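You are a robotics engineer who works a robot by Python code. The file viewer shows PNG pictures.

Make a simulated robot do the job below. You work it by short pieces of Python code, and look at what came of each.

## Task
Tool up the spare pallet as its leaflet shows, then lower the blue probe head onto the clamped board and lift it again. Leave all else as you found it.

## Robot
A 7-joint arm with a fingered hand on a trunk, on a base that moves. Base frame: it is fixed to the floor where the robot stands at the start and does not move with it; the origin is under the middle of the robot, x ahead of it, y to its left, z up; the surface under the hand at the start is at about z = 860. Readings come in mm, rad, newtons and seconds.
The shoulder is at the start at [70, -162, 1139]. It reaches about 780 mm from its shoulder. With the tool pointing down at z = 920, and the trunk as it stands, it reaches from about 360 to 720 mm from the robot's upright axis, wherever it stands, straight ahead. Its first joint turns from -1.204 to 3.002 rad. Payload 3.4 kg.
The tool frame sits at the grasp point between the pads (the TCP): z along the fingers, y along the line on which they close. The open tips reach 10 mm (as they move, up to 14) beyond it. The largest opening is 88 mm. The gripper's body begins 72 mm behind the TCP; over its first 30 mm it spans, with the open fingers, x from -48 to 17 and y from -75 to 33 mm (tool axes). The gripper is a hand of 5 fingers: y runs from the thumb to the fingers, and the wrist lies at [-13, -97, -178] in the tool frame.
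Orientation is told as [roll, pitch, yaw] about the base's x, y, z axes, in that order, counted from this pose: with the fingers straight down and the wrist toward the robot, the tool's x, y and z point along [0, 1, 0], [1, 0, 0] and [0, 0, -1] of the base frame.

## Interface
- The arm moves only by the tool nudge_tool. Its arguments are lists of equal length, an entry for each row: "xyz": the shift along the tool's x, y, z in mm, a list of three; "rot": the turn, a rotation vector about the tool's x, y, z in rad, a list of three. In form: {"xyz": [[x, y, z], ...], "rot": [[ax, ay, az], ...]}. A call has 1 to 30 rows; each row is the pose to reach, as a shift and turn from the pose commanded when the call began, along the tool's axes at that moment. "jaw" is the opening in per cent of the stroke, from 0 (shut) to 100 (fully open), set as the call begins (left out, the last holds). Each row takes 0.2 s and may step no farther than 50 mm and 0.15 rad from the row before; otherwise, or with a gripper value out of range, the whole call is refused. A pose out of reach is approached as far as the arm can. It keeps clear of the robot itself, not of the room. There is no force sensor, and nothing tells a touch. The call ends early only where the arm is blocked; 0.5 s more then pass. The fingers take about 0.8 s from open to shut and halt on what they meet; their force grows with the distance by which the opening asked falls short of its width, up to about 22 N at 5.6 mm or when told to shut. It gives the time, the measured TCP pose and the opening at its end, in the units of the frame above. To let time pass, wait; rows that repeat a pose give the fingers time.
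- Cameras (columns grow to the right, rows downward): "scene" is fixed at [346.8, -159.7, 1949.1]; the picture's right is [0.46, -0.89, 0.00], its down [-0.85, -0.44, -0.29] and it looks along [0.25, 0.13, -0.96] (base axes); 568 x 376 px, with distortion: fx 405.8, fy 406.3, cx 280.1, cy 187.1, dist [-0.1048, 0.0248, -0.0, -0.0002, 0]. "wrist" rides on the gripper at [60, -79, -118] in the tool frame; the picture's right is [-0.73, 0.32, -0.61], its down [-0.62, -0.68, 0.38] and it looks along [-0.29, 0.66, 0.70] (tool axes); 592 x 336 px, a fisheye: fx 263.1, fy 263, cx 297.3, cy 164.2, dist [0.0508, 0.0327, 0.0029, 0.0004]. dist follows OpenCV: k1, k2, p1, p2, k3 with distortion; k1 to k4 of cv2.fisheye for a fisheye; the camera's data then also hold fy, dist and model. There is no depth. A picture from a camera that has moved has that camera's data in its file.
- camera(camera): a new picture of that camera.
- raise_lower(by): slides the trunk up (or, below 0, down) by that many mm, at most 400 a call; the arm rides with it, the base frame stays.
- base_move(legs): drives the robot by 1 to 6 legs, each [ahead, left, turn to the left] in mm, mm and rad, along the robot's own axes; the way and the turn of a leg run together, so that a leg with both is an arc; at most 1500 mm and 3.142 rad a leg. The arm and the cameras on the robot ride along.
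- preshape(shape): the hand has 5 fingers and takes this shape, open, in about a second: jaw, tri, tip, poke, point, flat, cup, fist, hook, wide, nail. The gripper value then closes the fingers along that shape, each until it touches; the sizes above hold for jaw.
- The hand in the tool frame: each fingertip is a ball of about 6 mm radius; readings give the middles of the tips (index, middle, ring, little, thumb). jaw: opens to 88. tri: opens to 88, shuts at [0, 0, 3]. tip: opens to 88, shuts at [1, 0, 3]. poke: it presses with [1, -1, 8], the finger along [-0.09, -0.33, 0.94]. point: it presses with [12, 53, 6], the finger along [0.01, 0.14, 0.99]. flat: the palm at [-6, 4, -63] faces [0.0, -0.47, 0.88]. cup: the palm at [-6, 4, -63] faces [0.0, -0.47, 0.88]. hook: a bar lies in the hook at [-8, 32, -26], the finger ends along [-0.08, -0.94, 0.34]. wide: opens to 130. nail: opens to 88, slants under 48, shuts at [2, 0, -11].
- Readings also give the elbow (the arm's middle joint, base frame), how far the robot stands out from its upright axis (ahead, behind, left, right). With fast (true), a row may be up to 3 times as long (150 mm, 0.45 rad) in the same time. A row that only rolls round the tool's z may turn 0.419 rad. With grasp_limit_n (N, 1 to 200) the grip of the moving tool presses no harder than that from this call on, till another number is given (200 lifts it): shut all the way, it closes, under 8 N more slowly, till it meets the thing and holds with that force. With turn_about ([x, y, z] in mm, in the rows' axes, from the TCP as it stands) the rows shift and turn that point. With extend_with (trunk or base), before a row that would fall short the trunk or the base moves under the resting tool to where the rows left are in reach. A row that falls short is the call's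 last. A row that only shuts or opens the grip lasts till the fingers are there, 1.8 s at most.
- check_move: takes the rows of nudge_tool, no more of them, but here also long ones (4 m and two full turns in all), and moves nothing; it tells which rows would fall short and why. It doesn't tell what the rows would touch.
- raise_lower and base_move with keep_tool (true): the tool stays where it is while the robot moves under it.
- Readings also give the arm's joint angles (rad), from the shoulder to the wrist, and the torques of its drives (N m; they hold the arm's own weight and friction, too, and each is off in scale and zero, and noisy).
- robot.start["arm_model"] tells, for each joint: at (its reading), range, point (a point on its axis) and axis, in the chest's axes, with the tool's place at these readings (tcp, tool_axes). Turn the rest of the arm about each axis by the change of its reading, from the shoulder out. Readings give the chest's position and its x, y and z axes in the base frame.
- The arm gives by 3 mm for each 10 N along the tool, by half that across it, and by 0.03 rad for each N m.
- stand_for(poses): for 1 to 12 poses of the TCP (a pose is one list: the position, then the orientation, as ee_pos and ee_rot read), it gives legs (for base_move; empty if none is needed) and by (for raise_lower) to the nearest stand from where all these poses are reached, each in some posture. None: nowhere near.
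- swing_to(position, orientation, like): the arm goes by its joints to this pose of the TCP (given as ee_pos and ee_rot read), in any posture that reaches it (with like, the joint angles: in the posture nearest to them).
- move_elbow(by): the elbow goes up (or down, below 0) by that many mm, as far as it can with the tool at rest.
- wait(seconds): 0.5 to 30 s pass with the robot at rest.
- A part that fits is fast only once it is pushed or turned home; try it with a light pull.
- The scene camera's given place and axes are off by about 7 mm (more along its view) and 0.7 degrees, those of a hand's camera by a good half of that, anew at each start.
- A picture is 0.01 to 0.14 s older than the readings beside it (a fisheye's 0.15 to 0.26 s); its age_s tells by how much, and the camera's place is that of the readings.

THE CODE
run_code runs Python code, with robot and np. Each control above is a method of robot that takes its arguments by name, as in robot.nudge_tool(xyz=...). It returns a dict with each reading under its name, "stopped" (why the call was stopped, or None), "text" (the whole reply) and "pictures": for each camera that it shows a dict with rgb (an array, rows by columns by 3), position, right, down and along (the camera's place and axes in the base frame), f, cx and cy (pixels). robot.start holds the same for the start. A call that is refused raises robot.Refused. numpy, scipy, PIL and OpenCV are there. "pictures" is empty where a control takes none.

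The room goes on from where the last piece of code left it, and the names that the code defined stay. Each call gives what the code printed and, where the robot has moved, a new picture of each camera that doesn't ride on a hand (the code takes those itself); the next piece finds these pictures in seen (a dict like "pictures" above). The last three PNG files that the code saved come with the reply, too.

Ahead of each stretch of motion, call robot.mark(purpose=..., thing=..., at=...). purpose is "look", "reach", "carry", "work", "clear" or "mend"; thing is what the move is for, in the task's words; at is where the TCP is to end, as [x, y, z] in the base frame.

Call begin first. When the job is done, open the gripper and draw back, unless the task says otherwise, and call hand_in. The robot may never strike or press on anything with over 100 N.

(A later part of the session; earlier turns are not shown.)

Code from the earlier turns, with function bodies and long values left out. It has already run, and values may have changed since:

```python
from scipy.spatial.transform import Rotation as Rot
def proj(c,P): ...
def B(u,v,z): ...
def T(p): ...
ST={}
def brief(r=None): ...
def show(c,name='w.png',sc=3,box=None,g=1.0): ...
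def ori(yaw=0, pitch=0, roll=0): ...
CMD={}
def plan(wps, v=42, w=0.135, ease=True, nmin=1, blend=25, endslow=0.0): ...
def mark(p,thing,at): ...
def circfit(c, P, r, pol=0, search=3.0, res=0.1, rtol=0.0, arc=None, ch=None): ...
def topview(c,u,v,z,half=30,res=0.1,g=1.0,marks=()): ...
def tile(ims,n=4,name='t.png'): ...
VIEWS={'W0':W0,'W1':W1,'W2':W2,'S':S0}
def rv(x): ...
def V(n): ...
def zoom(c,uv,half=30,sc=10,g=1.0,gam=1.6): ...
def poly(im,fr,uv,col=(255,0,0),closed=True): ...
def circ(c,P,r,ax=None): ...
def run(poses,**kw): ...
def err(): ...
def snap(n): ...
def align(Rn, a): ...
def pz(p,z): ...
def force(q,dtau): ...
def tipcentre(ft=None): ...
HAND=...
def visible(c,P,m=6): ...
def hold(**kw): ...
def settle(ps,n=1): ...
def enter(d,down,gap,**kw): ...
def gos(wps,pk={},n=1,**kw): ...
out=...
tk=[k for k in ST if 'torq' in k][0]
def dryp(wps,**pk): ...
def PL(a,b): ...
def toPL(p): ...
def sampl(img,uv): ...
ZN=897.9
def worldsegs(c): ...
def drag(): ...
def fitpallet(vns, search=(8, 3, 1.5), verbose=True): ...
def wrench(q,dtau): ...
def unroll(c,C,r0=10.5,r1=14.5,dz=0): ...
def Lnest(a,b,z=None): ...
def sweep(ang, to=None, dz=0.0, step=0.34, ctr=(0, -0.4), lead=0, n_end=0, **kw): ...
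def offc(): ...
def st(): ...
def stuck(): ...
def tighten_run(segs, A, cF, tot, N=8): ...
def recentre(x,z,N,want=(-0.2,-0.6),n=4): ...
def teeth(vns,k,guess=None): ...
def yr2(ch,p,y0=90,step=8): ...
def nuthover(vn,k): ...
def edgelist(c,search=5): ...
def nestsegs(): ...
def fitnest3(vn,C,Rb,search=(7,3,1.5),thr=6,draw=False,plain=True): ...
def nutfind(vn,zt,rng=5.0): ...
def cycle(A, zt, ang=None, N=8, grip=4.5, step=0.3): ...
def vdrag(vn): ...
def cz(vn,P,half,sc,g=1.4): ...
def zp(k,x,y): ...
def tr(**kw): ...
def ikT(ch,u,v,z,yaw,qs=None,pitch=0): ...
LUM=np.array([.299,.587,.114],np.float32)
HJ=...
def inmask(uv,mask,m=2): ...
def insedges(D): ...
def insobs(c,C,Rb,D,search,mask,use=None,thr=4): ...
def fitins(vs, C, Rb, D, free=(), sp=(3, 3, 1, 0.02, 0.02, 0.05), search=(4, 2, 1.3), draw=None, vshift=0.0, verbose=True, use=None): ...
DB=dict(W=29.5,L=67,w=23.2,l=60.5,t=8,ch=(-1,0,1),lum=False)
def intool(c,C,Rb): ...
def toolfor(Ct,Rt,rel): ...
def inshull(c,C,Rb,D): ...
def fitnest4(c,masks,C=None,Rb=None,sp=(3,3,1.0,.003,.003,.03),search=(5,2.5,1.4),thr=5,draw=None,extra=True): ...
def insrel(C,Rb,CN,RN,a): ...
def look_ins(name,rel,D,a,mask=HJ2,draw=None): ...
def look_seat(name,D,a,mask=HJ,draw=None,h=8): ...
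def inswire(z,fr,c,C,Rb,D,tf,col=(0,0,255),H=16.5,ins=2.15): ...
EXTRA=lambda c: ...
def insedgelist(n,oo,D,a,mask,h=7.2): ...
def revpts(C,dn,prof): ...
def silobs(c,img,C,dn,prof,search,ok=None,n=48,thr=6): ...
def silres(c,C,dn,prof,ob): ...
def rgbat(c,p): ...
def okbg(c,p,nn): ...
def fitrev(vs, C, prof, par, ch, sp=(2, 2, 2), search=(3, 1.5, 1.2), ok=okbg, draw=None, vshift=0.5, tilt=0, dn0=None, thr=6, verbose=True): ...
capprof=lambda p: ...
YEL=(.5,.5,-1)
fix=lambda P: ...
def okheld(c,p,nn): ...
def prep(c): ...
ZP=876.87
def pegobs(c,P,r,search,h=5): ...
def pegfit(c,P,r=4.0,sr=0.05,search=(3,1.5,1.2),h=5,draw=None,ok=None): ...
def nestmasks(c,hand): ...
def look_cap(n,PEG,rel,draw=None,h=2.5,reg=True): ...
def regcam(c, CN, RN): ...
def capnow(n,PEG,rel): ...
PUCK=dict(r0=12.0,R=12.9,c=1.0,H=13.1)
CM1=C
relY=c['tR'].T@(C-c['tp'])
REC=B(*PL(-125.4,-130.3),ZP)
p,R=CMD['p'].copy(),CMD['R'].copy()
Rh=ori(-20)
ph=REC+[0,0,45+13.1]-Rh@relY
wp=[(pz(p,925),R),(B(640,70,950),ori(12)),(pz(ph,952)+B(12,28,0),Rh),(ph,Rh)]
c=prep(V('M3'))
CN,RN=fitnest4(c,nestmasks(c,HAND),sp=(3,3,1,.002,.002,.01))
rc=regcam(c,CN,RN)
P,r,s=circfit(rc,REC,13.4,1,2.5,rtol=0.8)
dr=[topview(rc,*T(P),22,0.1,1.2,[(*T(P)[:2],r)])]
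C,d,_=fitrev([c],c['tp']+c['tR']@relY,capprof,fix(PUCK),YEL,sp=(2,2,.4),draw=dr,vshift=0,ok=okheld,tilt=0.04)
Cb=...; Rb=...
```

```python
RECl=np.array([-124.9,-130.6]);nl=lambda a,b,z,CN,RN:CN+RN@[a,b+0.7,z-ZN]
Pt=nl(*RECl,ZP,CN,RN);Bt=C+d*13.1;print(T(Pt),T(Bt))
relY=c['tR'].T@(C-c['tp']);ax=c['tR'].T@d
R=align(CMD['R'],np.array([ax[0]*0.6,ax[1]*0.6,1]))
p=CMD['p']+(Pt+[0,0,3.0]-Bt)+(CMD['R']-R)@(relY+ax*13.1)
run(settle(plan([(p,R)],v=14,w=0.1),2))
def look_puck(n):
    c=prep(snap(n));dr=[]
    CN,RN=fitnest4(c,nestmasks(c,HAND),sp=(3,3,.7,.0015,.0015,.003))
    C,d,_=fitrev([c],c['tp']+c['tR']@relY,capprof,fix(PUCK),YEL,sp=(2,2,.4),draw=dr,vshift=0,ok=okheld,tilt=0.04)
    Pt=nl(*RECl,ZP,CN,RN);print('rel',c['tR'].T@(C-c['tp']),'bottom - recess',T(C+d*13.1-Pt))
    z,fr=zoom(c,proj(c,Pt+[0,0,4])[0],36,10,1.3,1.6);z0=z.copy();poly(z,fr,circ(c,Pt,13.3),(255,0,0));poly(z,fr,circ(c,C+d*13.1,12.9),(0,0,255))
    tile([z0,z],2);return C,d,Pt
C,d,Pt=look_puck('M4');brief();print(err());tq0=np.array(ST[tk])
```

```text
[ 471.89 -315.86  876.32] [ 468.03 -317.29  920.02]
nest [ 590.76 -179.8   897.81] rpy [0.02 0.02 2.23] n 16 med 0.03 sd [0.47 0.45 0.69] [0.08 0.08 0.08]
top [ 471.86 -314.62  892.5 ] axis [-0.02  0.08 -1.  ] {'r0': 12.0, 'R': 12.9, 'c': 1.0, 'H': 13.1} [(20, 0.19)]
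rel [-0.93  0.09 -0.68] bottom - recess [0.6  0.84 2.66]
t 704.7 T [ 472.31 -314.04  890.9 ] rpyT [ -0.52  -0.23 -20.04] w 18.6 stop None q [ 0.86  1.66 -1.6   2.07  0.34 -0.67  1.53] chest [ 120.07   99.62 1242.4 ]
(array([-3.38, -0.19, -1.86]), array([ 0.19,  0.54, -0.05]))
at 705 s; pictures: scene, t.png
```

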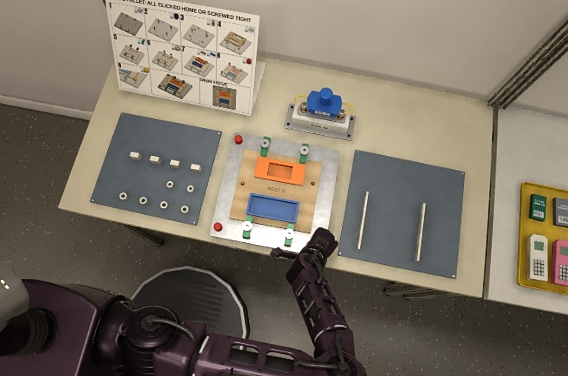

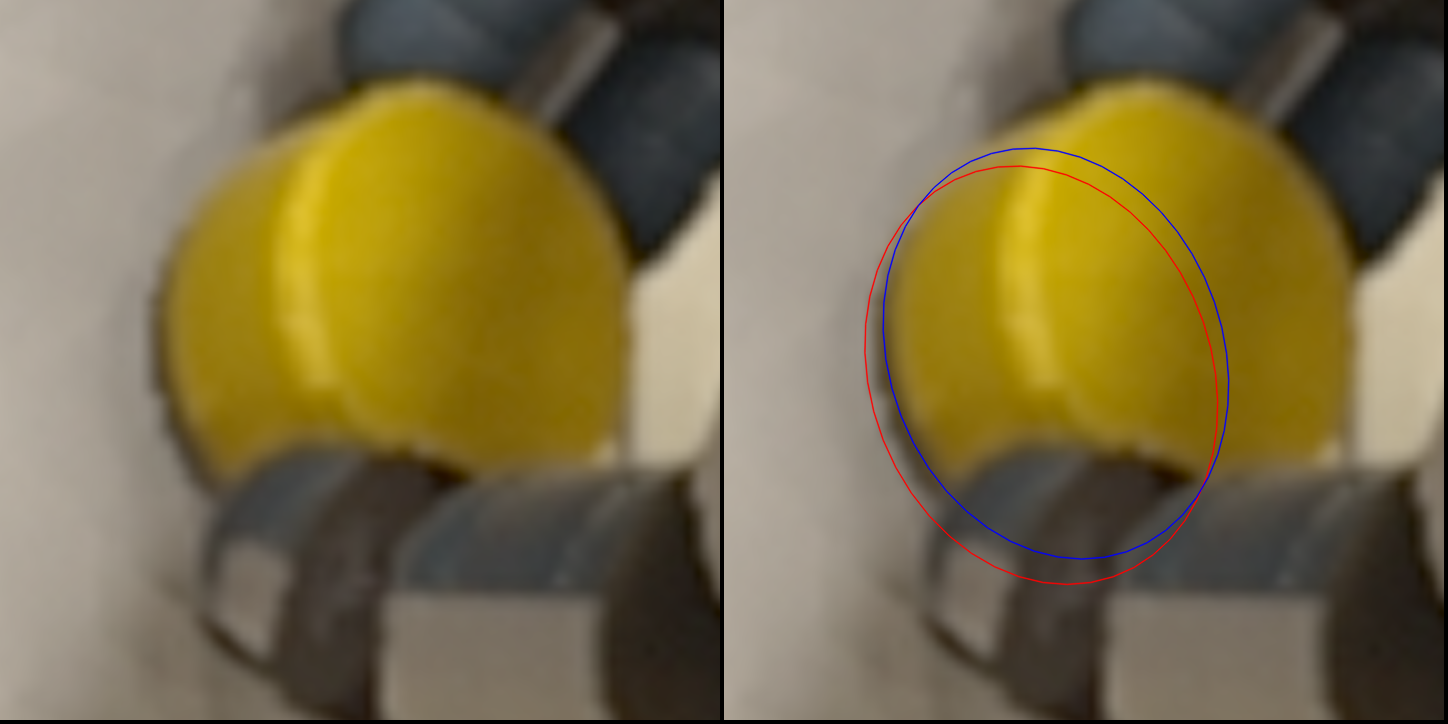

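```python
enter(B(-0.5,-0.8,0),6.5,2.2)
brief();print(err(),force(ST['joint angles'],np.array(ST[tk])-tq0),tipcentre())
c=prep(snap('M5'));dr=[]
CN,RN=fitnest4(c,nestmasks(c,HAND),sp=(3,3,.7,.0015,.0015,.003));Pt=nl(*RECl,ZP,CN,RN)
C,d,_=fitrev([c],c['tp']+c['tR']@relY,capprof,dict(fix(PUCK),H=(12,2)),YEL,sp=(2,2,1),draw=dr,vshift=0,ok=okheld,tilt=0.03);print(c['tR'].T@(C-c['tp']),T(C-Pt))
z,fr=zoom(c,proj(c,Pt+[0,0,4])[0],36,10,1.3,1.6);z0=z.copy();poly(z,fr,circ(c,Pt,13.3),(255,0,0));poly(z,fr,circ(c,C,12),(0,0,255))
tile([z0,z],2)
```

```text
t 706.0 T [ 471.66 -315.32  885.9 ] rpyT [ -0.52  -0.34 -20.04] w 18.7 stop None q [ 0.85  1.64 -1.61  2.06  0.31 -0.66  1.55] chest [ 120.05   99.52 1242.5 ]
(array([-3.53, -0.66, -0.36]), array([ 0.15,  0.43, -0.05])) [ 0.49 -0.37  2.18] (array([0.53, 0.2 ]), np.float64(17.208555176433084))
nest [ 590.23 -179.16  897.77] rpy [0.01 0.02 2.32] n 15 med 0.04 sd [0.51 0.47 0.7 ] [0.08 0.08 0.09]
top [ 472.   -315.81  886.16] axis [-0.  0. -1.] {'r0': 12.0, 'R': 12.9, 'c': 1.0, 'H': 11.56} [(21, 0.07)]
[-0.53  0.24 -0.81] [ 1.33 -1.81  9.39]
at 706 s; pictures: scene, t.png
```

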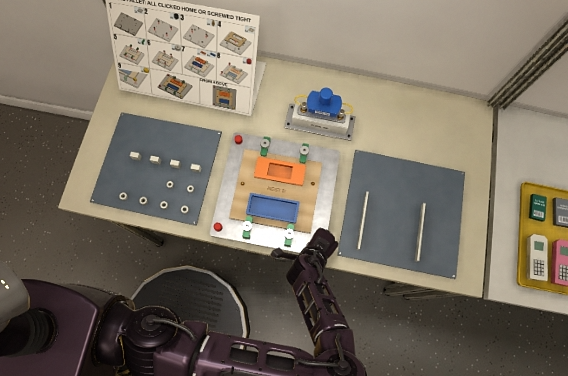

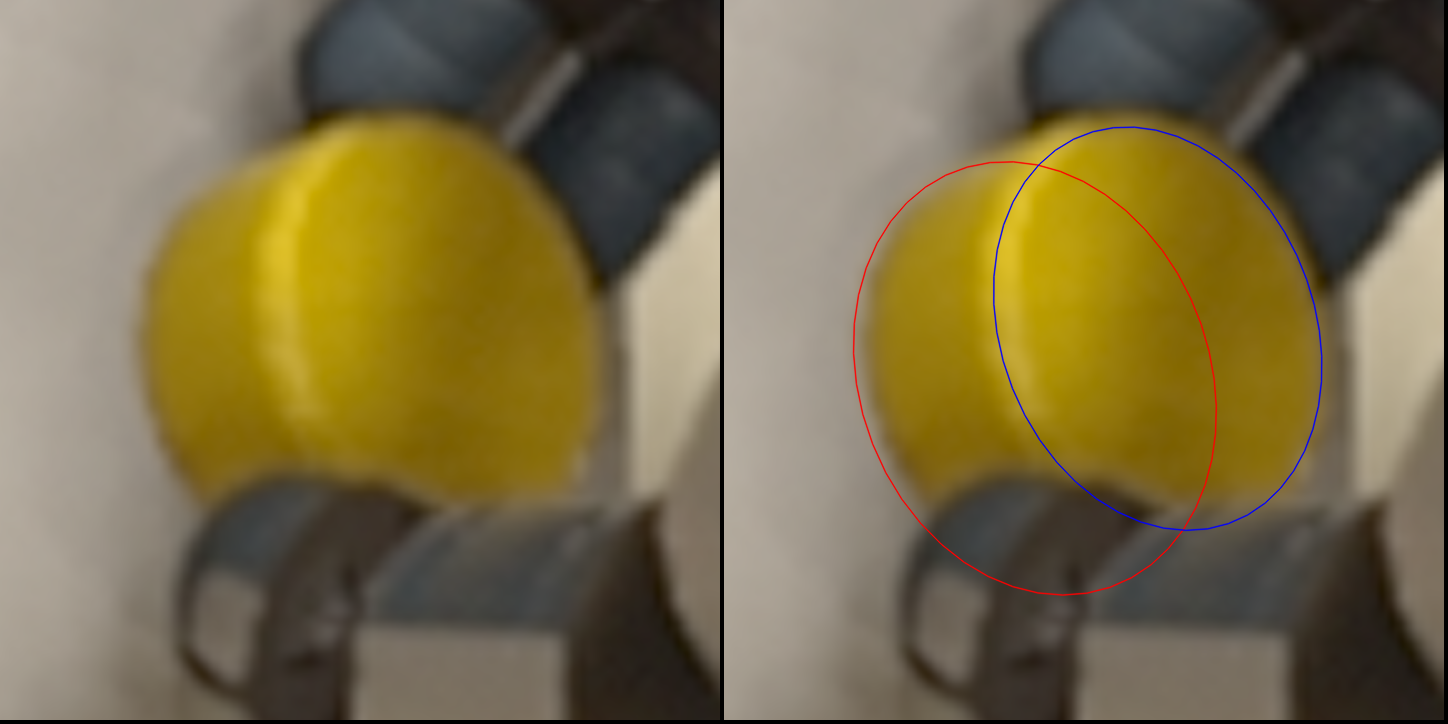

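```python
p,R=CMD['p'].copy(),CMD['R'].copy();tq0=np.array(ST[tk])
mark('work','yellow puck',p)
def pucknow(n):
    c=prep(snap(n));dr=[]
    CN,RN=fitnest4(c,nestmasks(c,HAND),sp=(3,3,.7,.0015,.0015,.003));Pt=nl(*RECl,ZP,CN,RN)
    C,d,_=fitrev([c],c['tp']+c['tR']@relY,capprof,dict(fix(PUCK),H=(12,2)),YEL,sp=(2,2,1),draw=dr,vshift=0,ok=okheld,tilt=0.03);print(c['tR'].T@(C-c['tp']),T(C-Pt))
    z,fr=zoom(c,(290,222),36,10,1.3,1.6);poly(z,fr,circ(c,Pt,13.3),(255,0,0));return z
run(settle([(p-[0,0,2],R),(p-[0,0,4.2],R)],2))
brief();print(err(),force(ST['joint angles'],np.array(ST[tk])-tq0),tipcentre());z1=pucknow('M6')
run(settle([(p,R),(p+[0,0,4.5],R)],2))
brief();print(err(),force(ST['joint angles'],np.array(ST[tk])-tq0),tipcentre());z2=pucknow('M7')
tile([z1,z2],2)
```

```text
t 706.9 T [ 471.49 -315.17  885.6 ] rpyT [ -0.52  -0.4  -20.04] w 19.6 stop None q [ 0.85  1.64 -1.61  2.05  0.3  -0.65  1.56] chest [ 119.12  100.7  1242.4 ]
(array([-3.7 , -0.51,  3.54]), array([ 0.13,  0.38, -0.05])) [ 3.21 -1.09  5.02] (array([0.53, 0.2 ]), np.float64(17.208555176433084))
nest [ 591.32 -180.37  897.84] rpy [0.02 0.03 2.26] n 16 med 0.08 sd [0.5  0.47 0.69] [0.08 0.08 0.08]
top [ 471.8 -316.2  887.1] axis [-0.01  0.01 -1.  ] {'r0': 12.0, 'R': 12.9, 'c': 1.0, 'H': 11.37} [(21, 0.1)]
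[-0.87  0.6  -0.97] [ 0.18 -1.12 10.27]
t 707.9 T [ 472.07 -315.33  890.  ] rpyT [ -0.52  -0.34 -20.16] w 18.6 stop None q [ 0.85  1.65 -1.6   2.07  0.32 -0.66  1.55] chest [ 120.89  100.33 1241.9 ]
(array([-3.12, -0.67, -0.76]), array([ 0.15,  0.43, -0.16])) [ 0.1   0.27 -3.92] (array([-0.39, -0.63]), np.float64(16.981019627552474))
nest [ 592.59 -180.14  897.88] rpy [0.01 0.02 2.31] n 16 med 0.06 sd [0.49 0.45 0.68] [0.08 0.08 0.08]
top [ 472.11 -315.35  890.61] axis [-0.  0. -1.] {'r0': 12.0, 'R': 12.9, 'c': 1.0, 'H': 11.92} [(22, 0.08)]
[-0.43 -0.05 -0.56] [-0.91 -0.38 13.72]
at 708 s; pictures: scene, t.png
```

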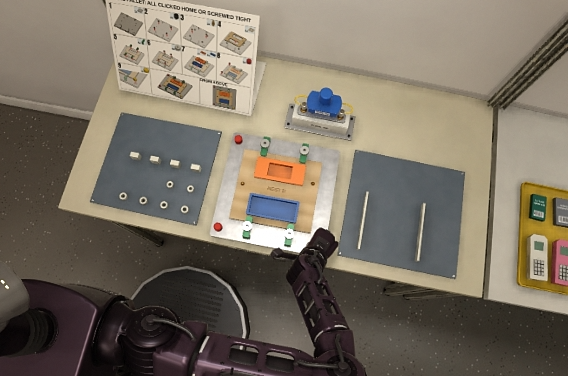

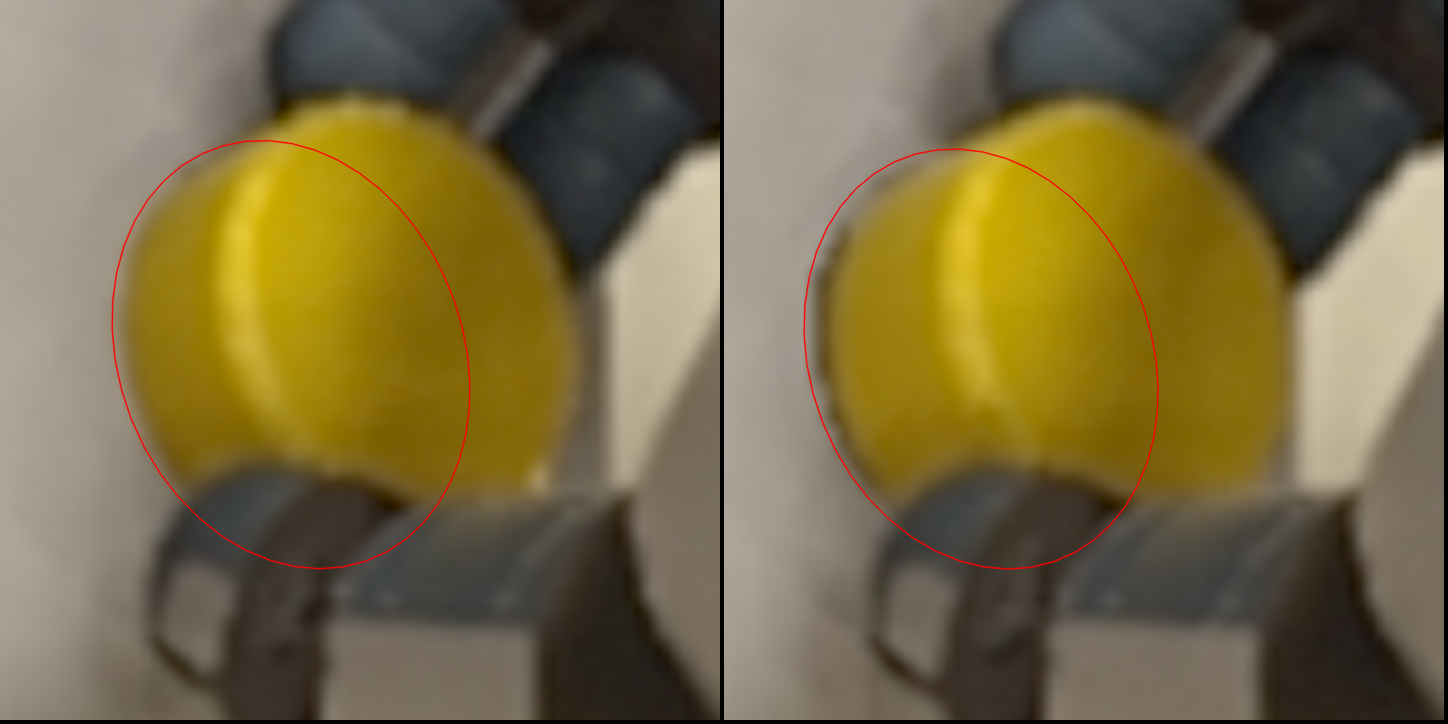

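```python
mark('work','yellow puck',p)
run(settle([(p+[0,0,2],R),(p-[0,0,0.5],R),(p-[0,0,2],R)],1))
print(T(ST['ee_pos']),err()[0]);z1=pucknow('M8')
run([(p-[0,0,1],R),(p,R),(pz(p,894),R),(pz(p,902),R),(pz(p,902),R),(pz(p,902),R)],jaw=42,grasp_limit_n=20)
brief()
c=prep(snap('M9'));dr=[]
CN,RN=fitnest4(c,nestmasks(c,HAND),sp=(3,3,.7,.0015,.0015,.003));Pt=nl(*RECl,ZP,CN,RN)
C,d,_=fitrev([c],B(471.8,-315.7,887.3),capprof,dict(fix(PUCK),H=(11,2)),YEL,sp=(1,1,2),draw=dr,vshift=0,ok=okheld,tilt=0.04);print(T(C-Pt))
z,fr=zoom(c,proj(c,C-[0,0,5])[0],30,12,1.3,1.6);tile([z1,z],2)
```

```text
[ 471.91 -314.77  885.8 ] [-3.28 -0.11  1.54]
nest [ 591.73 -180.33  897.86] rpy [0.02 0.01 2.21] n 16 med 0.04 sd [0.5  0.46 0.69] [0.08 0.08 0.08]
top [ 472.14 -315.96  886.94] axis [-0.  0. -1.] {'r0': 12.0, 'R': 12.9, 'c': 1.0, 'H': 11.16} [(21, 0.07)]
[-0.67  0.51 -0.58] [ 0.21 -1.02 10.12]
t 711.4 T [ 472.18 -314.94  902.2 ] rpyT [ -0.46  -0.34 -20.04] w 37.5 stop None q [ 0.86  1.68 -1.58  2.09  0.37 -0.67  1.5 ] chest [ 120.75  100.58 1241.7 ]
nest [ 592.58 -181.13  897.91] rpy [0.01 0.02 2.23] n 17 med 0.04 sd [0.44 0.41 0.69] [0.08 0.08 0.08]
top [ 472.56 -316.58  887.74] axis [ 0. -0. -1.] {'r0': 12.0, 'R': 12.9, 'c': 1.0, 'H': 11.14} [(43, 0.14)]
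[-0.27 -0.79 10.84]
at 711 s; pictures: scene, t.png
```

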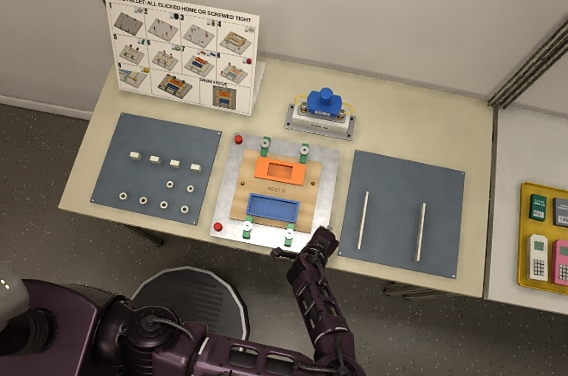

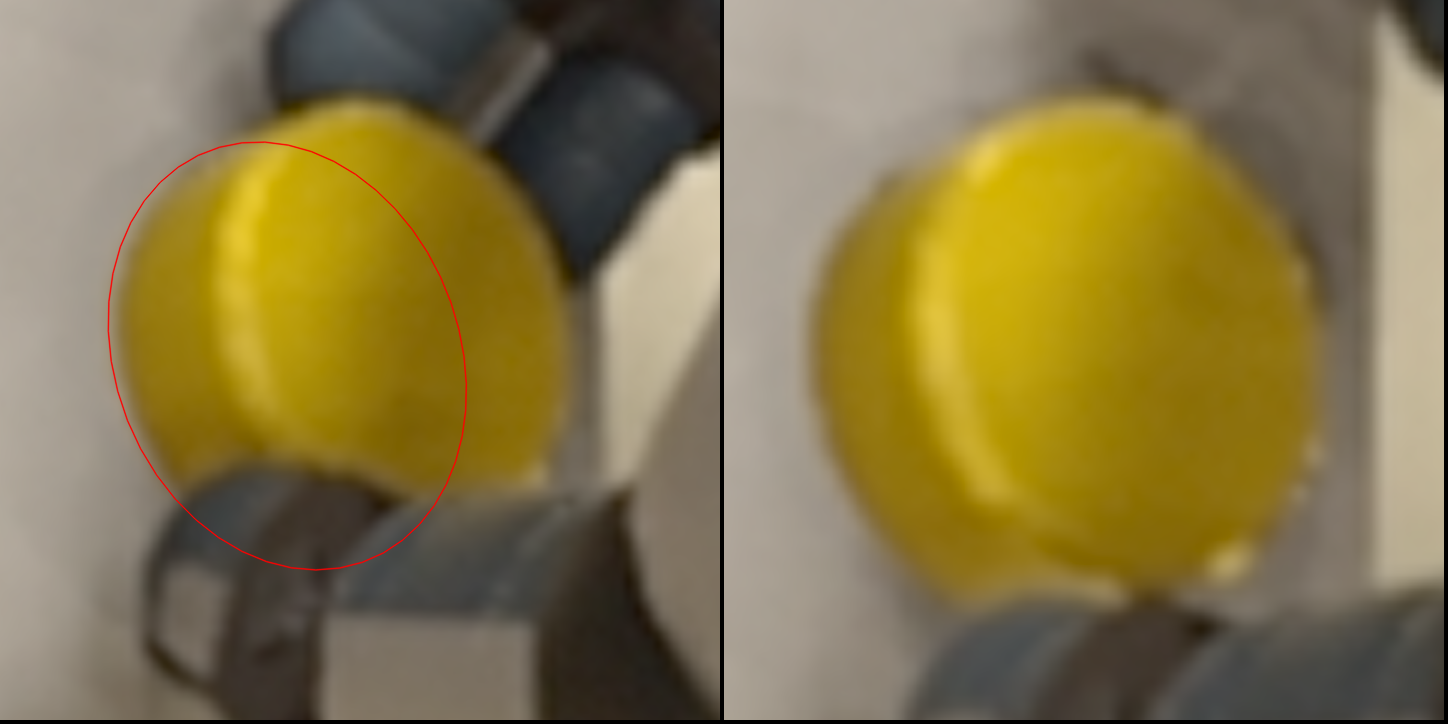

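```python
q=p+B(0.2,-0.8,0)
hold(jaw=0,grasp_limit_n=10);print(ST['width'],ST['fingertips'])
assert ST['width']<6
run([(pz(q,899),R)]);tq0=np.array(ST[tk])
run(settle([(pz(q,z),R) for z in(895,891,888,886)],2))
print(T(ST['ee_pos']),err(),ST['width'],ST['fingertips'],force(ST['joint angles'],np.array(ST[tk])-tq0))
c=snap('M10');z1,_=zoom(c,(285,222),36,10,1.3,1.6)
run([(pz(q,893),R),(pz(q,902),R)])
run(settle([(pz(p,902),R)],2),jaw=42,grasp_limit_n=20);brief()
c=prep(snap('M11'));dr=[]
CN,RN=fitnest4(c,nestmasks(c,HAND),sp=(3,3,.7,.0015,.0015,.003));Pt=nl(*RECl,ZP,CN,RN)
C,d,_=fitrev([c],B(471.8,-315.7,887.3),capprof,dict(fix(PUCK),H=(11,2)),YEL,sp=(1,1,2),draw=dr,vshift=0,ok=okheld,tilt=0.04);print(T(C-Pt))
z,fr=zoom(c,proj(c,C-[0,0,5])[0],30,12,1.3,1.6);tile([z1,z],2)
```

```text
0.0 [[6.7, 1.3, 2.8], [-6.3, 2.6, 2.9], [-20.4, -5.9, -47.1], [-31.4, -5.9, -53.2], [0.5, -6.9, 2.1]]
[ 472.  -315.2  895. ] (array([-3.39,  0.26,  9.  ]), array([ 0.03, -0.38, -0.04])) 0.0 [[6.7, 1.3, 2.8], [-9.1, -0.1, 1.5], [-21.1, -3.8, -54.7], [-30.7, -4.5, -59.4], [-0.2, -3.1, 1.1]] [ 1.74 -1.89 22.73]
t 718.0 T [ 470.41 -314.98  901.3 ] rpyT [ -0.46  -0.34 -19.98] w 36.6 stop None q [ 0.85  1.68 -1.57  2.09  0.36 -0.67  1.51] chest [ 118.48   99.84 1241.8 ]
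nest [ 591.09 -180.81  897.86] rpy [0.02 0.01 2.17] n 17 med 0.08 sd [0.45 0.41 0.69] [0.08 0.08 0.08]
top [ 471.32 -316.17  886.32] axis [-0.01  0.01 -1.  ] {'r0': 12.0, 'R': 12.9, 'c': 1.0, 'H': 10.29} [(41, 0.12)]
[ 0.12 -0.82  9.51]
at 718 s; pictures: scene, t.png
```

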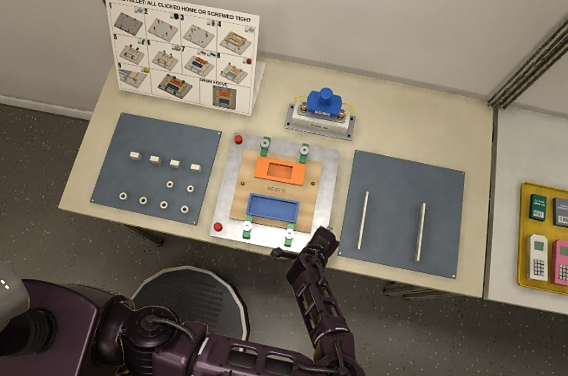

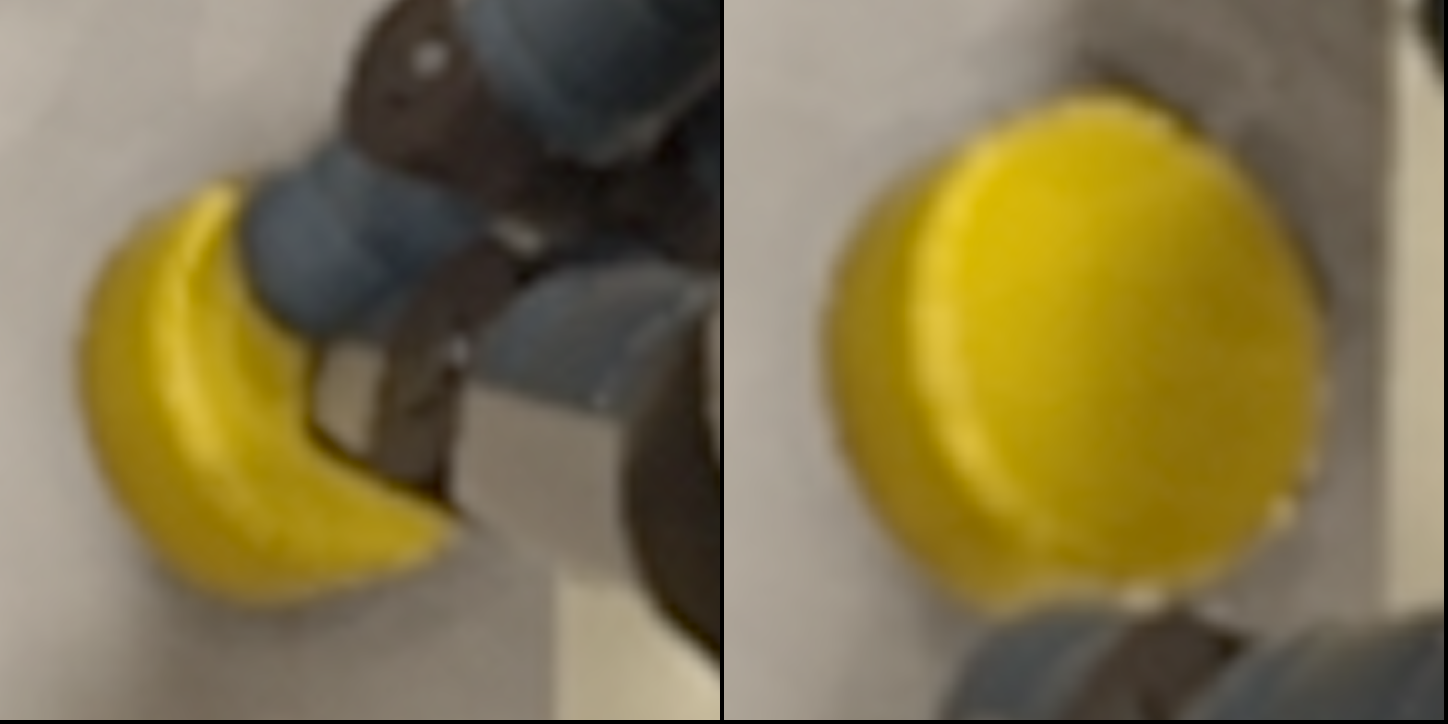

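```python
g=p+B(0.2,-0.6,0.4)
run(settle([(pz(g,896),R),(pz(g,890),R),(g,R)],1));print(T(ST['ee_pos']));tq0=np.array(ST[tk])
hold(jaw=0,grasp_limit_n=7);print(ST['width'],tipcentre());z1=pucknow('M12')
run(settle([(g+[0,0,2.5],R),(g+[0,0,5],R)],2))
brief();print(err(),force(ST['joint angles'],np.array(ST[tk])-tq0),tipcentre());z2=pucknow('M13')
tile([z1,z2],2)
```

```text
[ 471.63 -315.83  886.6 ]
20.6 (array([-2.54, -0.56]), np.float64(17.94672067380481))
nest [ 591.72 -180.76  897.87] rpy [0.04 0.03 2.16] n 16 med 0.08 sd [0.5  0.46 0.68] [0.09 0.09 0.08]
top [ 471.7  -315.9   886.41] axis [-0.  0. -1.] {'r0': 12.0, 'R': 12.9, 'c': 1.0, 'H': 10.0} [(23, 0.11)]
[-0.64  0.06  0.32] [-0.08 -0.64  9.61]
t 721.2 T [ 472.01 -316.34  891.3 ] rpyT [ -0.46  -0.46 -20.1 ] w 19.8 stop None q [ 0.84  1.66 -1.59  2.07  0.32 -0.66  1.54] chest [ 118.48   99.84 1241.9 ]
(array([-3.38, -1.08, -0.36]), array([ 0.16,  0.31, -0.1 ])) [-2.45  0.32  1.95] (array([-0.31, -0.55]), np.float64(16.864399084266662))
nest [ 591.88 -180.66  897.87] rpy [0.01 0.01 2.22] n 16 med 0.05 sd [0.48 0.44 0.69] [0.08 0.08 0.08]
top [ 471.09 -315.27  891.62] axis [-0.  0. -1.] {'r0': 12.0, 'R': 12.9, 'c': 1.0, 'H': 11.27} [(23, 0.08)]
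[ 0.34 -0.94 -0.35] [-1.01  0.04 14.77]
at 721 s; pictures: scene, t.png
```

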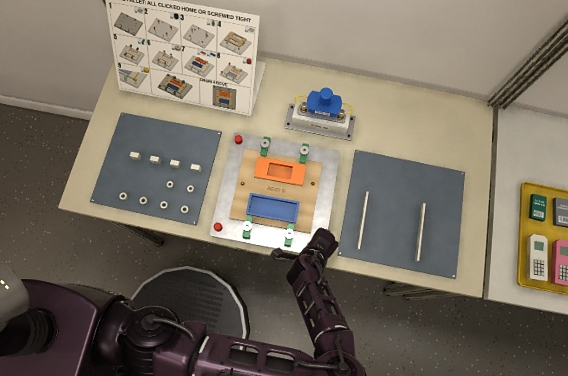

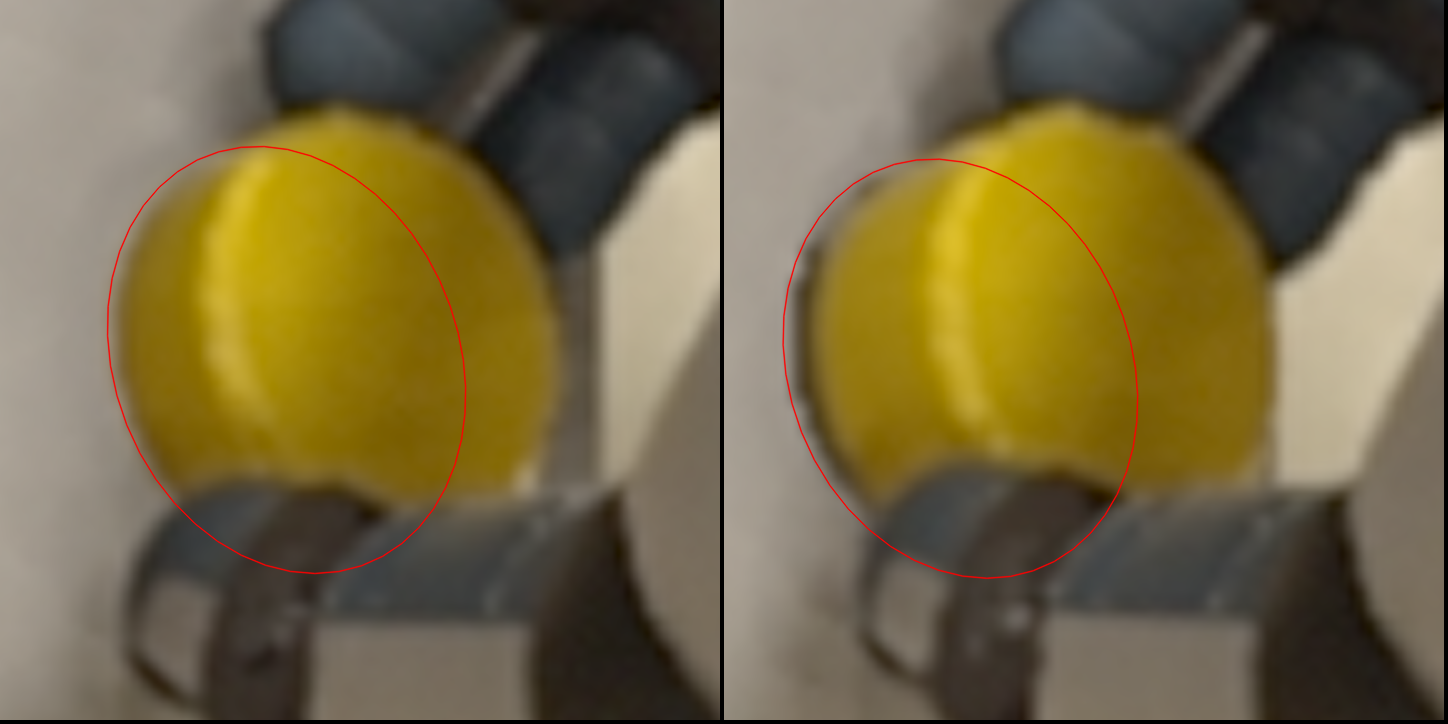

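```python
ims=[]
for n,uv,h in[('L3',(430,68),26),('L3',(460,66),26),('W1',(178,45),30),('W3',(425,95),34),('W3',(455,75),34),('K1',(480,140),36),('K1',(440,70),45),('K3',(400,25),45)]:
    z,fr=zoom(V(n),uv,h,int(220/h),1.25,1.5);ims.append(z)
tile(ims,4,'a.png');show(V('W3'),'b.png',3,box=None)
```

```text
at 721 s; pictures: a.png, b.png
```

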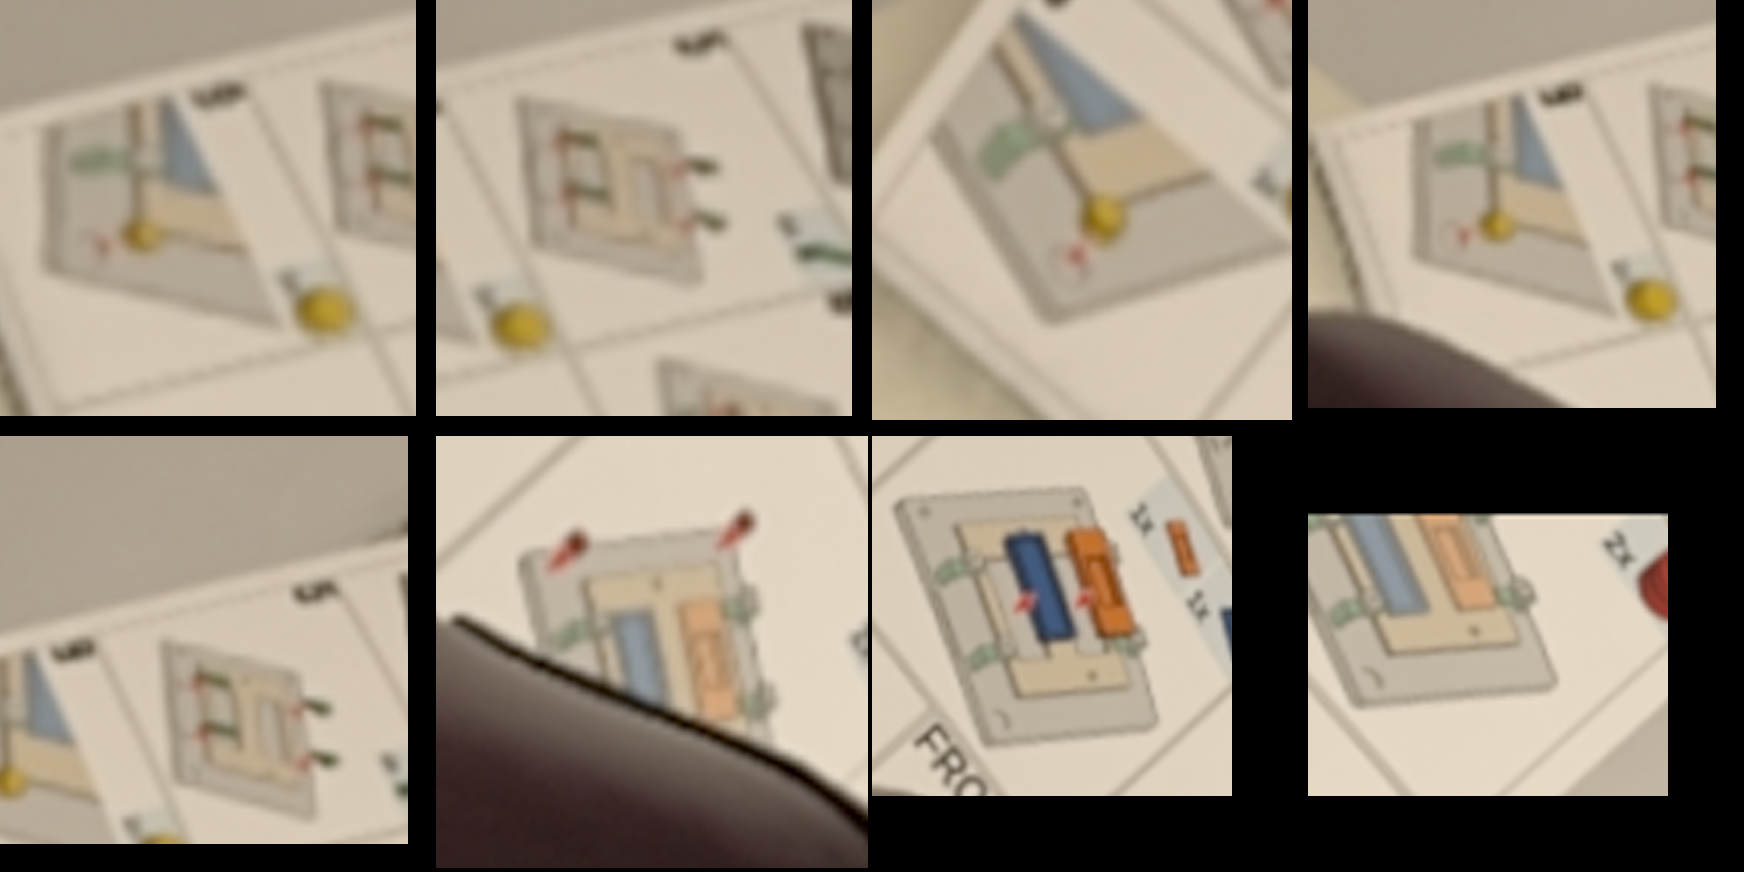

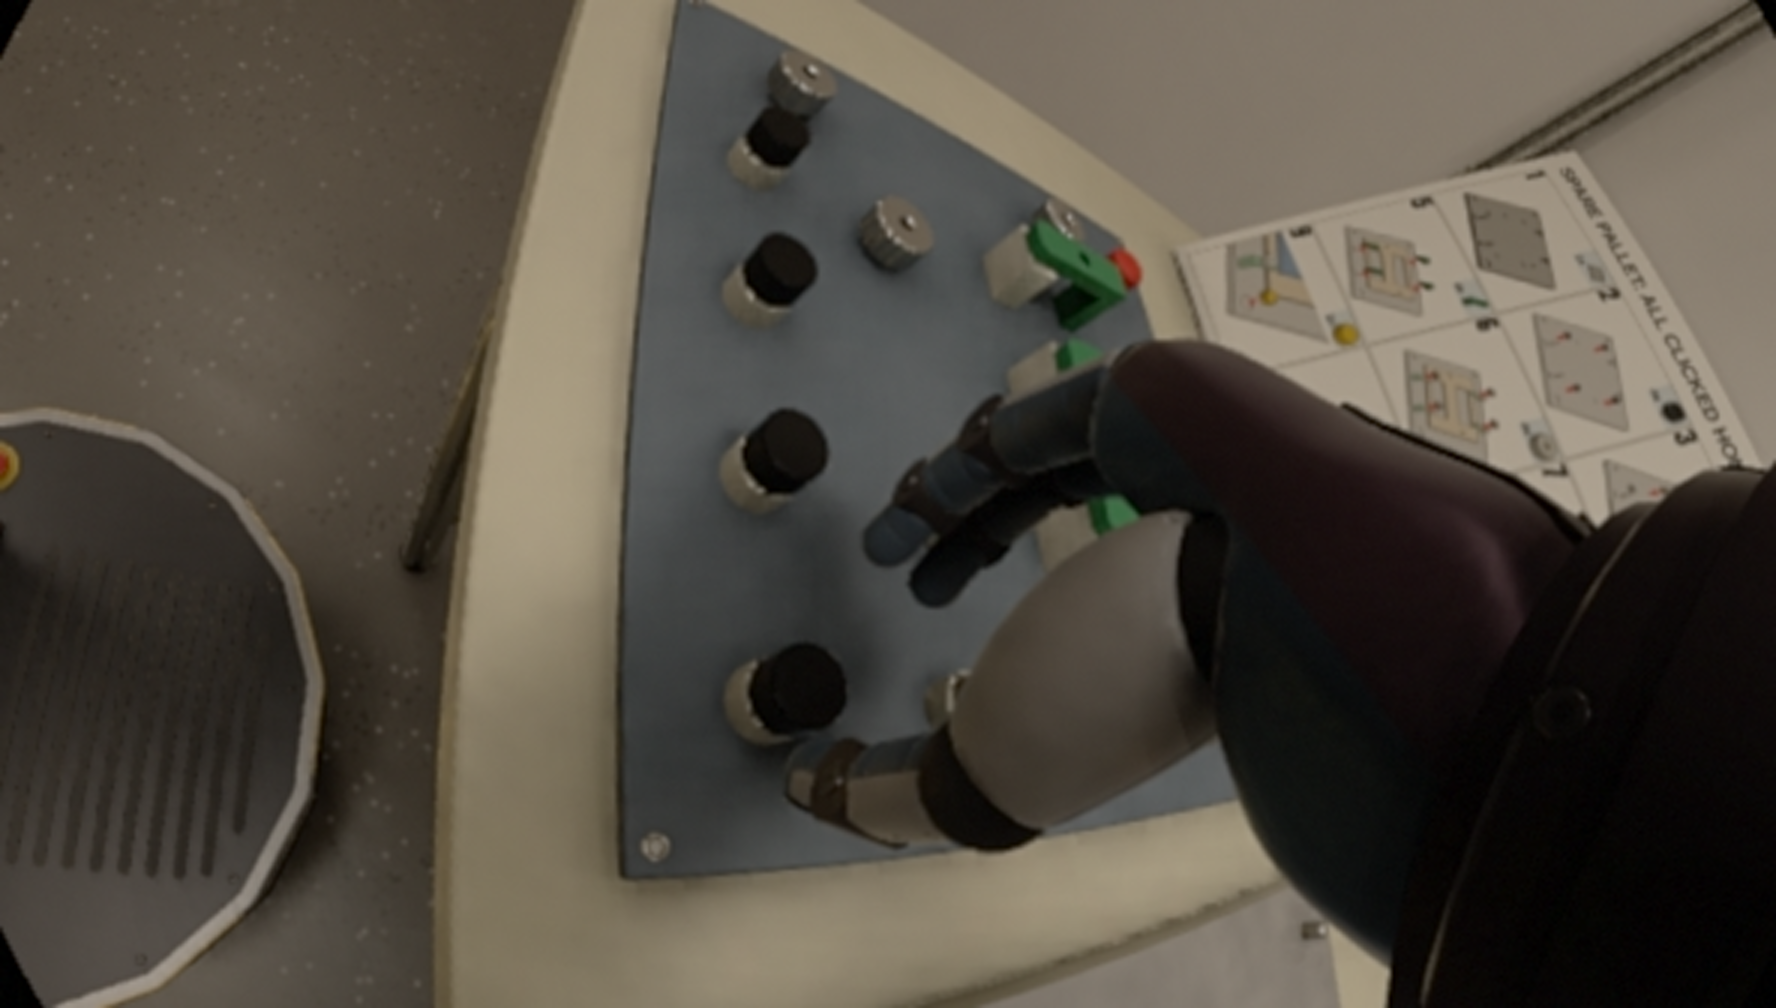

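```python
mark('mend','yellow puck',g)
g2=g+B(0.5,-0.5,0);tq0=np.array(ST[tk])
run(settle([(g2+[0,0,4.5],R),(g2+[0,0,2.7],R),(g2+[0,0,1.0],R)],2))
print(T(ST['ee_pos']),err()[0],force(ST['joint angles'],np.array(ST[tk])-tq0),ST['fingertips']);z1=pucknow('M14')
run(settle([(g2+[0,0,-2.0],R)],2))
print(T(ST['ee_pos']),err()[0],force(ST['joint angles'],np.array(ST[tk])-tq0),ST['fingertips']);z2=pucknow('M15')
tile([z1,z2],2)
```

```text
[ 472.34 -315.5   888.  ] [-3.55  0.26  0.34] [1.74 2.2  1.31] [[8.0, 15.6, 3.2], [-6.6, 15.1, 2.7], [-21.1, -4.1, -54.7], [-30.9, -4.0, -58.5], [0.3, -17.4, 2.1]]
nest [ 591.94 -180.33  897.87] rpy [0.01 0.03 2.3 ] n 16 med 0.07 sd [0.49 0.45 0.69] [0.08 0.08 0.08]
top [ 472.1  -315.54  889.07] axis [-0.01 -0.02 -1.  ] {'r0': 12.0, 'R': 12.9, 'c': 1.0, 'H': 11.92} [(23, 0.15)]
[-0.25  0.01 -0.13] [-0.24 -0.41 12.21]
[ 472.65 -315.89  886.  ] [-3.24 -0.13  1.34] [1.11 1.03 3.  ] [[8.0, 15.6, 3.2], [-6.6, 15.1, 2.7], [-21.1, -4.1, -54.7], [-30.9, -4.0, -58.5], [0.3, -17.4, 2.1]]
nest [ 591.89 -180.56  897.87] rpy [0.03 0.04 2.3 ] n 16 med 0.07 sd [0.5  0.46 0.68] [0.09 0.09 0.09]
top [ 472.39 -316.62  886.14] axis [ 0.  0. -1.] {'r0': 12.0, 'R': 12.9, 'c': 1.0, 'H': 10.69} [(23, 0.13)]
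[-0.65  0.61  0.46] [ 0.11 -1.27  9.28]
at 723 s; pictures: scene, t.png
```

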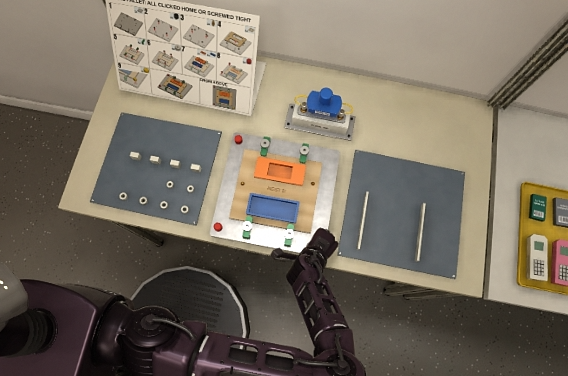

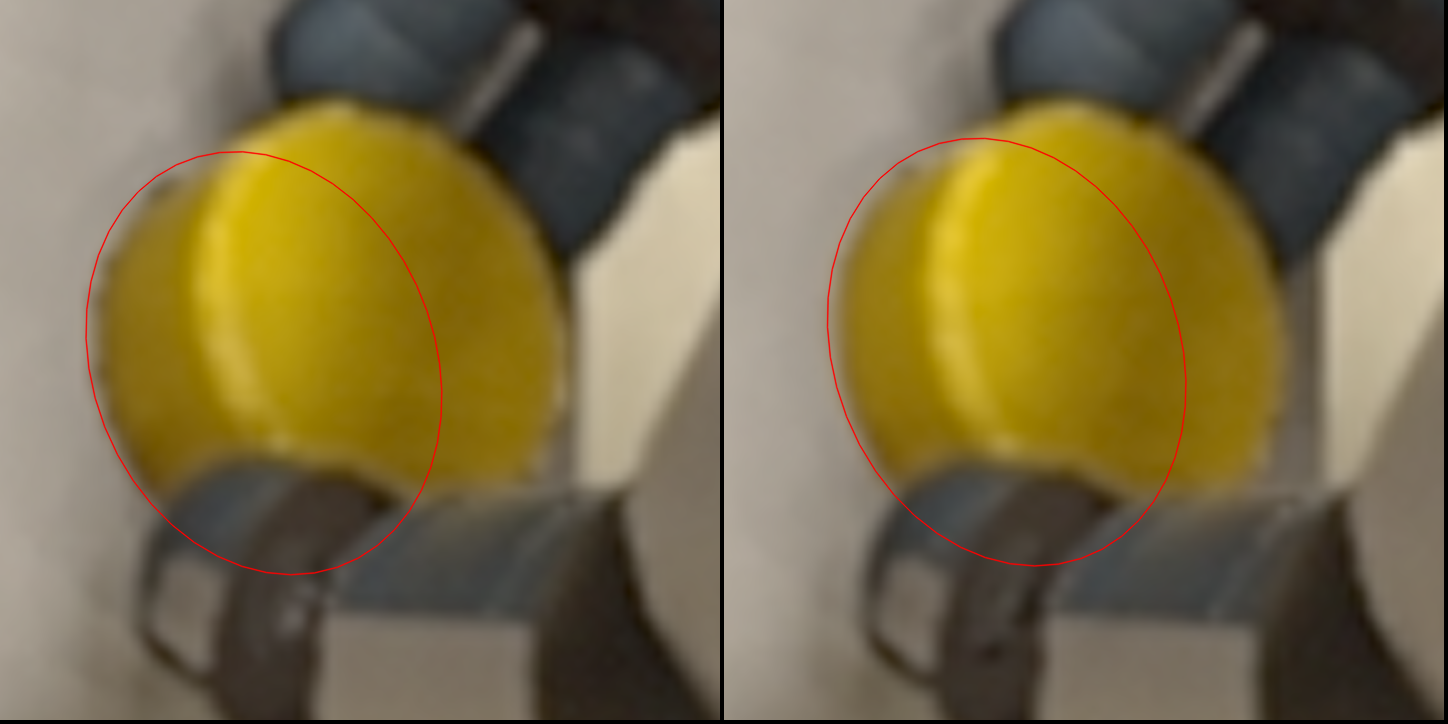

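```python
import matplotlib
out=[]
for n in VIEWS:
    if VIEWS[n]['model']!='fisheye' or n.startswith('M') and n!='M3': continue
    c=V(n);t=VIEWS[n]['t'];P=B(478.0,-312.4,ZP) if t<330 else REC
    if not visible(c,P,14): continue
    v=P-c['position'];d=np.linalg.norm(v);out.append((np.hypot(*v[:2])/d*263/d,n,round(d),round(np.hypot(*v[:2])/-v[2],2),t))
out.sort(reverse=True);print([(round(a,2),*b) for a,*b in out[:14]])
ims=[]
for _,n,d,tn,t in out[:8]:
    c=V(n);best=None
    for P0 in(B(478.0,-312.4,ZP),B(474,-315,ZP),REC):
        P,r,s=circfit(c,P0,13.3,0,3.5)
        if best is None or s>best[2]: best=(P,r,s)
    P=best[0];ims.append(topview(c,*T(P),20,0.1,1.2))
    v=P-c['position'];e=np.r_[v[:2]/np.linalg.norm(v[:2]),0];rr=np.arange(8,17,0.25);Y=c['rgbf']@LUM
    prof=np.mean([sampl(Y,proj(c,P+rr[:,None]*(rv([0,0,a])@e))[:,None,:]).ravel() for a in np.radians(np.arange(-15,16,3))],0)
    g=np.gradient(prof);i0=g.argmin();i1=g.argmax()
    print(n,d,tn,'band',rr[i0],rr[i1],'depth',round((rr[i1]-rr[i0])/tn,2),prof[::2].round(0))
tile(ims,4)
```

```text
Traceback (most recent call last):
  File "code259", line 2, in <module>
    import matplotlib
ModuleNotFoundError: No module named 'matplotlib'
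at 723 s; pictures: none, as the robot has not moved
```

```python
out=[]
for n in VIEWS:
    if VIEWS[n]['model']!='fisheye' or n.startswith('M') and n!='M3': continue
    c=V(n);t=VIEWS[n].get('t',0);P=B(478.0,-312.4,ZP) if t<330 else REC
    if not visible(c,P,14): continue
    v=P-c['position'];d=np.linalg.norm(v);out.append((np.hypot(*v[:2])/d*263/d,n,round(d),round(np.hypot(*v[:2])/-v[2],2),t))
out.sort(reverse=True);print([(round(a,2),*b) for a,*b in out[:14]])
ims=[]
for _,n,d,tn,t in out[:8]:
    c=V(n);best=None
    for P0 in(B(478.0,-312.4,ZP),B(474,-315,ZP),REC):
        P,r,s=circfit(c,P0,13.3,0,3.5)
        if best is None or s>best[2]: best=(P,r,s)
    P=best[0];ims.append(topview(c,*T(P),20,0.1,1.2))
    v=P-c['position'];e=np.r_[v[:2]/np.linalg.norm(v[:2]),0];rr=np.arange(8,17,0.25);Y=c['rgbf']@LUM
    prof=np.mean([sampl(Y,proj(c,P+rr[:,None]*(rv([0,0,a])@e))[:,None,:]).ravel() for a in np.radians(np.arange(-15,16,3))],0)
    g=np.gradient(prof);i0=g.argmin();i1=g.argmax()
    print(n,d,tn,'band',rr[i0],rr[i1],'depth',round((rr[i1]-rr[i0])/tn,2),prof[::2].round(0))
tile(ims,4)
```

```text
[(np.float64(0.84), 'C11', 212, np.float64(0.93), 585.0), (np.float64(0.83), 'C9', 215, np.float64(0.93), 568.2), (np.float64(0.83), 'C8', 215, np.float64(0.91), 558.6), (np.float64(0.83), 'C10', 214, np.float64(0.91), 576.8), (np.float64(0.82), 'C7', 216, np.float64(0.91), 549.6), (np.float64(0.81), 'D0', 217, np.float64(0.9), 539.8), (np.float64(0.8), 'U4i', 217, np.float64(0.88), 531.4), (np.float64(0.76), 'U4h', 226, np.float64(0.87), 529.6), (np.float64(0.55), 'C5', 168, np.float64(0.37), 502.8), (np.float64(0.54), 'P3a', 132, np.float64(0.28), 77.9), (np.float64(0.54), 'C3', 168, np.float64(0.37), 482.9), (np.float64(0.53), 'C4', 168, np.float64(0.36), 492.3),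 (np.float64(0.52), 'C1', 170, np.float64(0.36), 464.1), (np.float64(0.52), 'C2', 170, np.float64(0.36), 473.3)]
C11 212 0.93 band 9.75 13.0 depth 3.49 [ 81.  77.  74.  61.  45.  32.  27.  25.  31.  42.  62.  84.  99. 101. 102. 101. 100. 100.]
C9 215 0.93 band 10.0 13.25 depth 3.49 [78. 76. 73. 63. 46. 33. 25. 24. 29. 38. 56. 75. 91. 97. 98. 97. 97. 97.]
C8 215 0.91 band 10.0 13.25 depth 3.57 [ 84.  81.  78.  66.  49.  35.  28.  26.  29.  38.  55.  77.  95. 100. 100.  99.  99.  99.]
C10 214 0.91 band 9.75 13.25 depth 3.85 [ 81.  78.  74.  62.  46.  33.  26.  25.  29.  37.  55.  76.  94. 100. 101. 100.  99.  99.]
C7 216 0.91 band 9.75 13.25 depth 3.85 [ 79.  76.  72.  61.  44.  31.  26.  24.  28.  39.  56.  78.  95. 101. 100. 100.  99.  98.]
D0 217 0.9 band 10.0 13.25 depth 3.61 [79. 76. 73. 64. 50. 36. 26. 23. 27. 36. 54. 75. 92. 97. 98. 97. 96. 96.]
U4i 217 0.88 band 10.0 13.25 depth 3.69 [ 86.  83.  80.  69.  51.  35.  27.  25.  28.  38.  54.  77.  95. 102. 102. 102. 101. 100.]
U4h 226 0.87 band 10.25 13.5 depth 3.74 [ 86.  84.  80.  75.  61.  45.  31.  27.  29.  40.  58.  78.  95. 103. 105. 104. 103. 103.]
at 723 s; pictures: t.png
```

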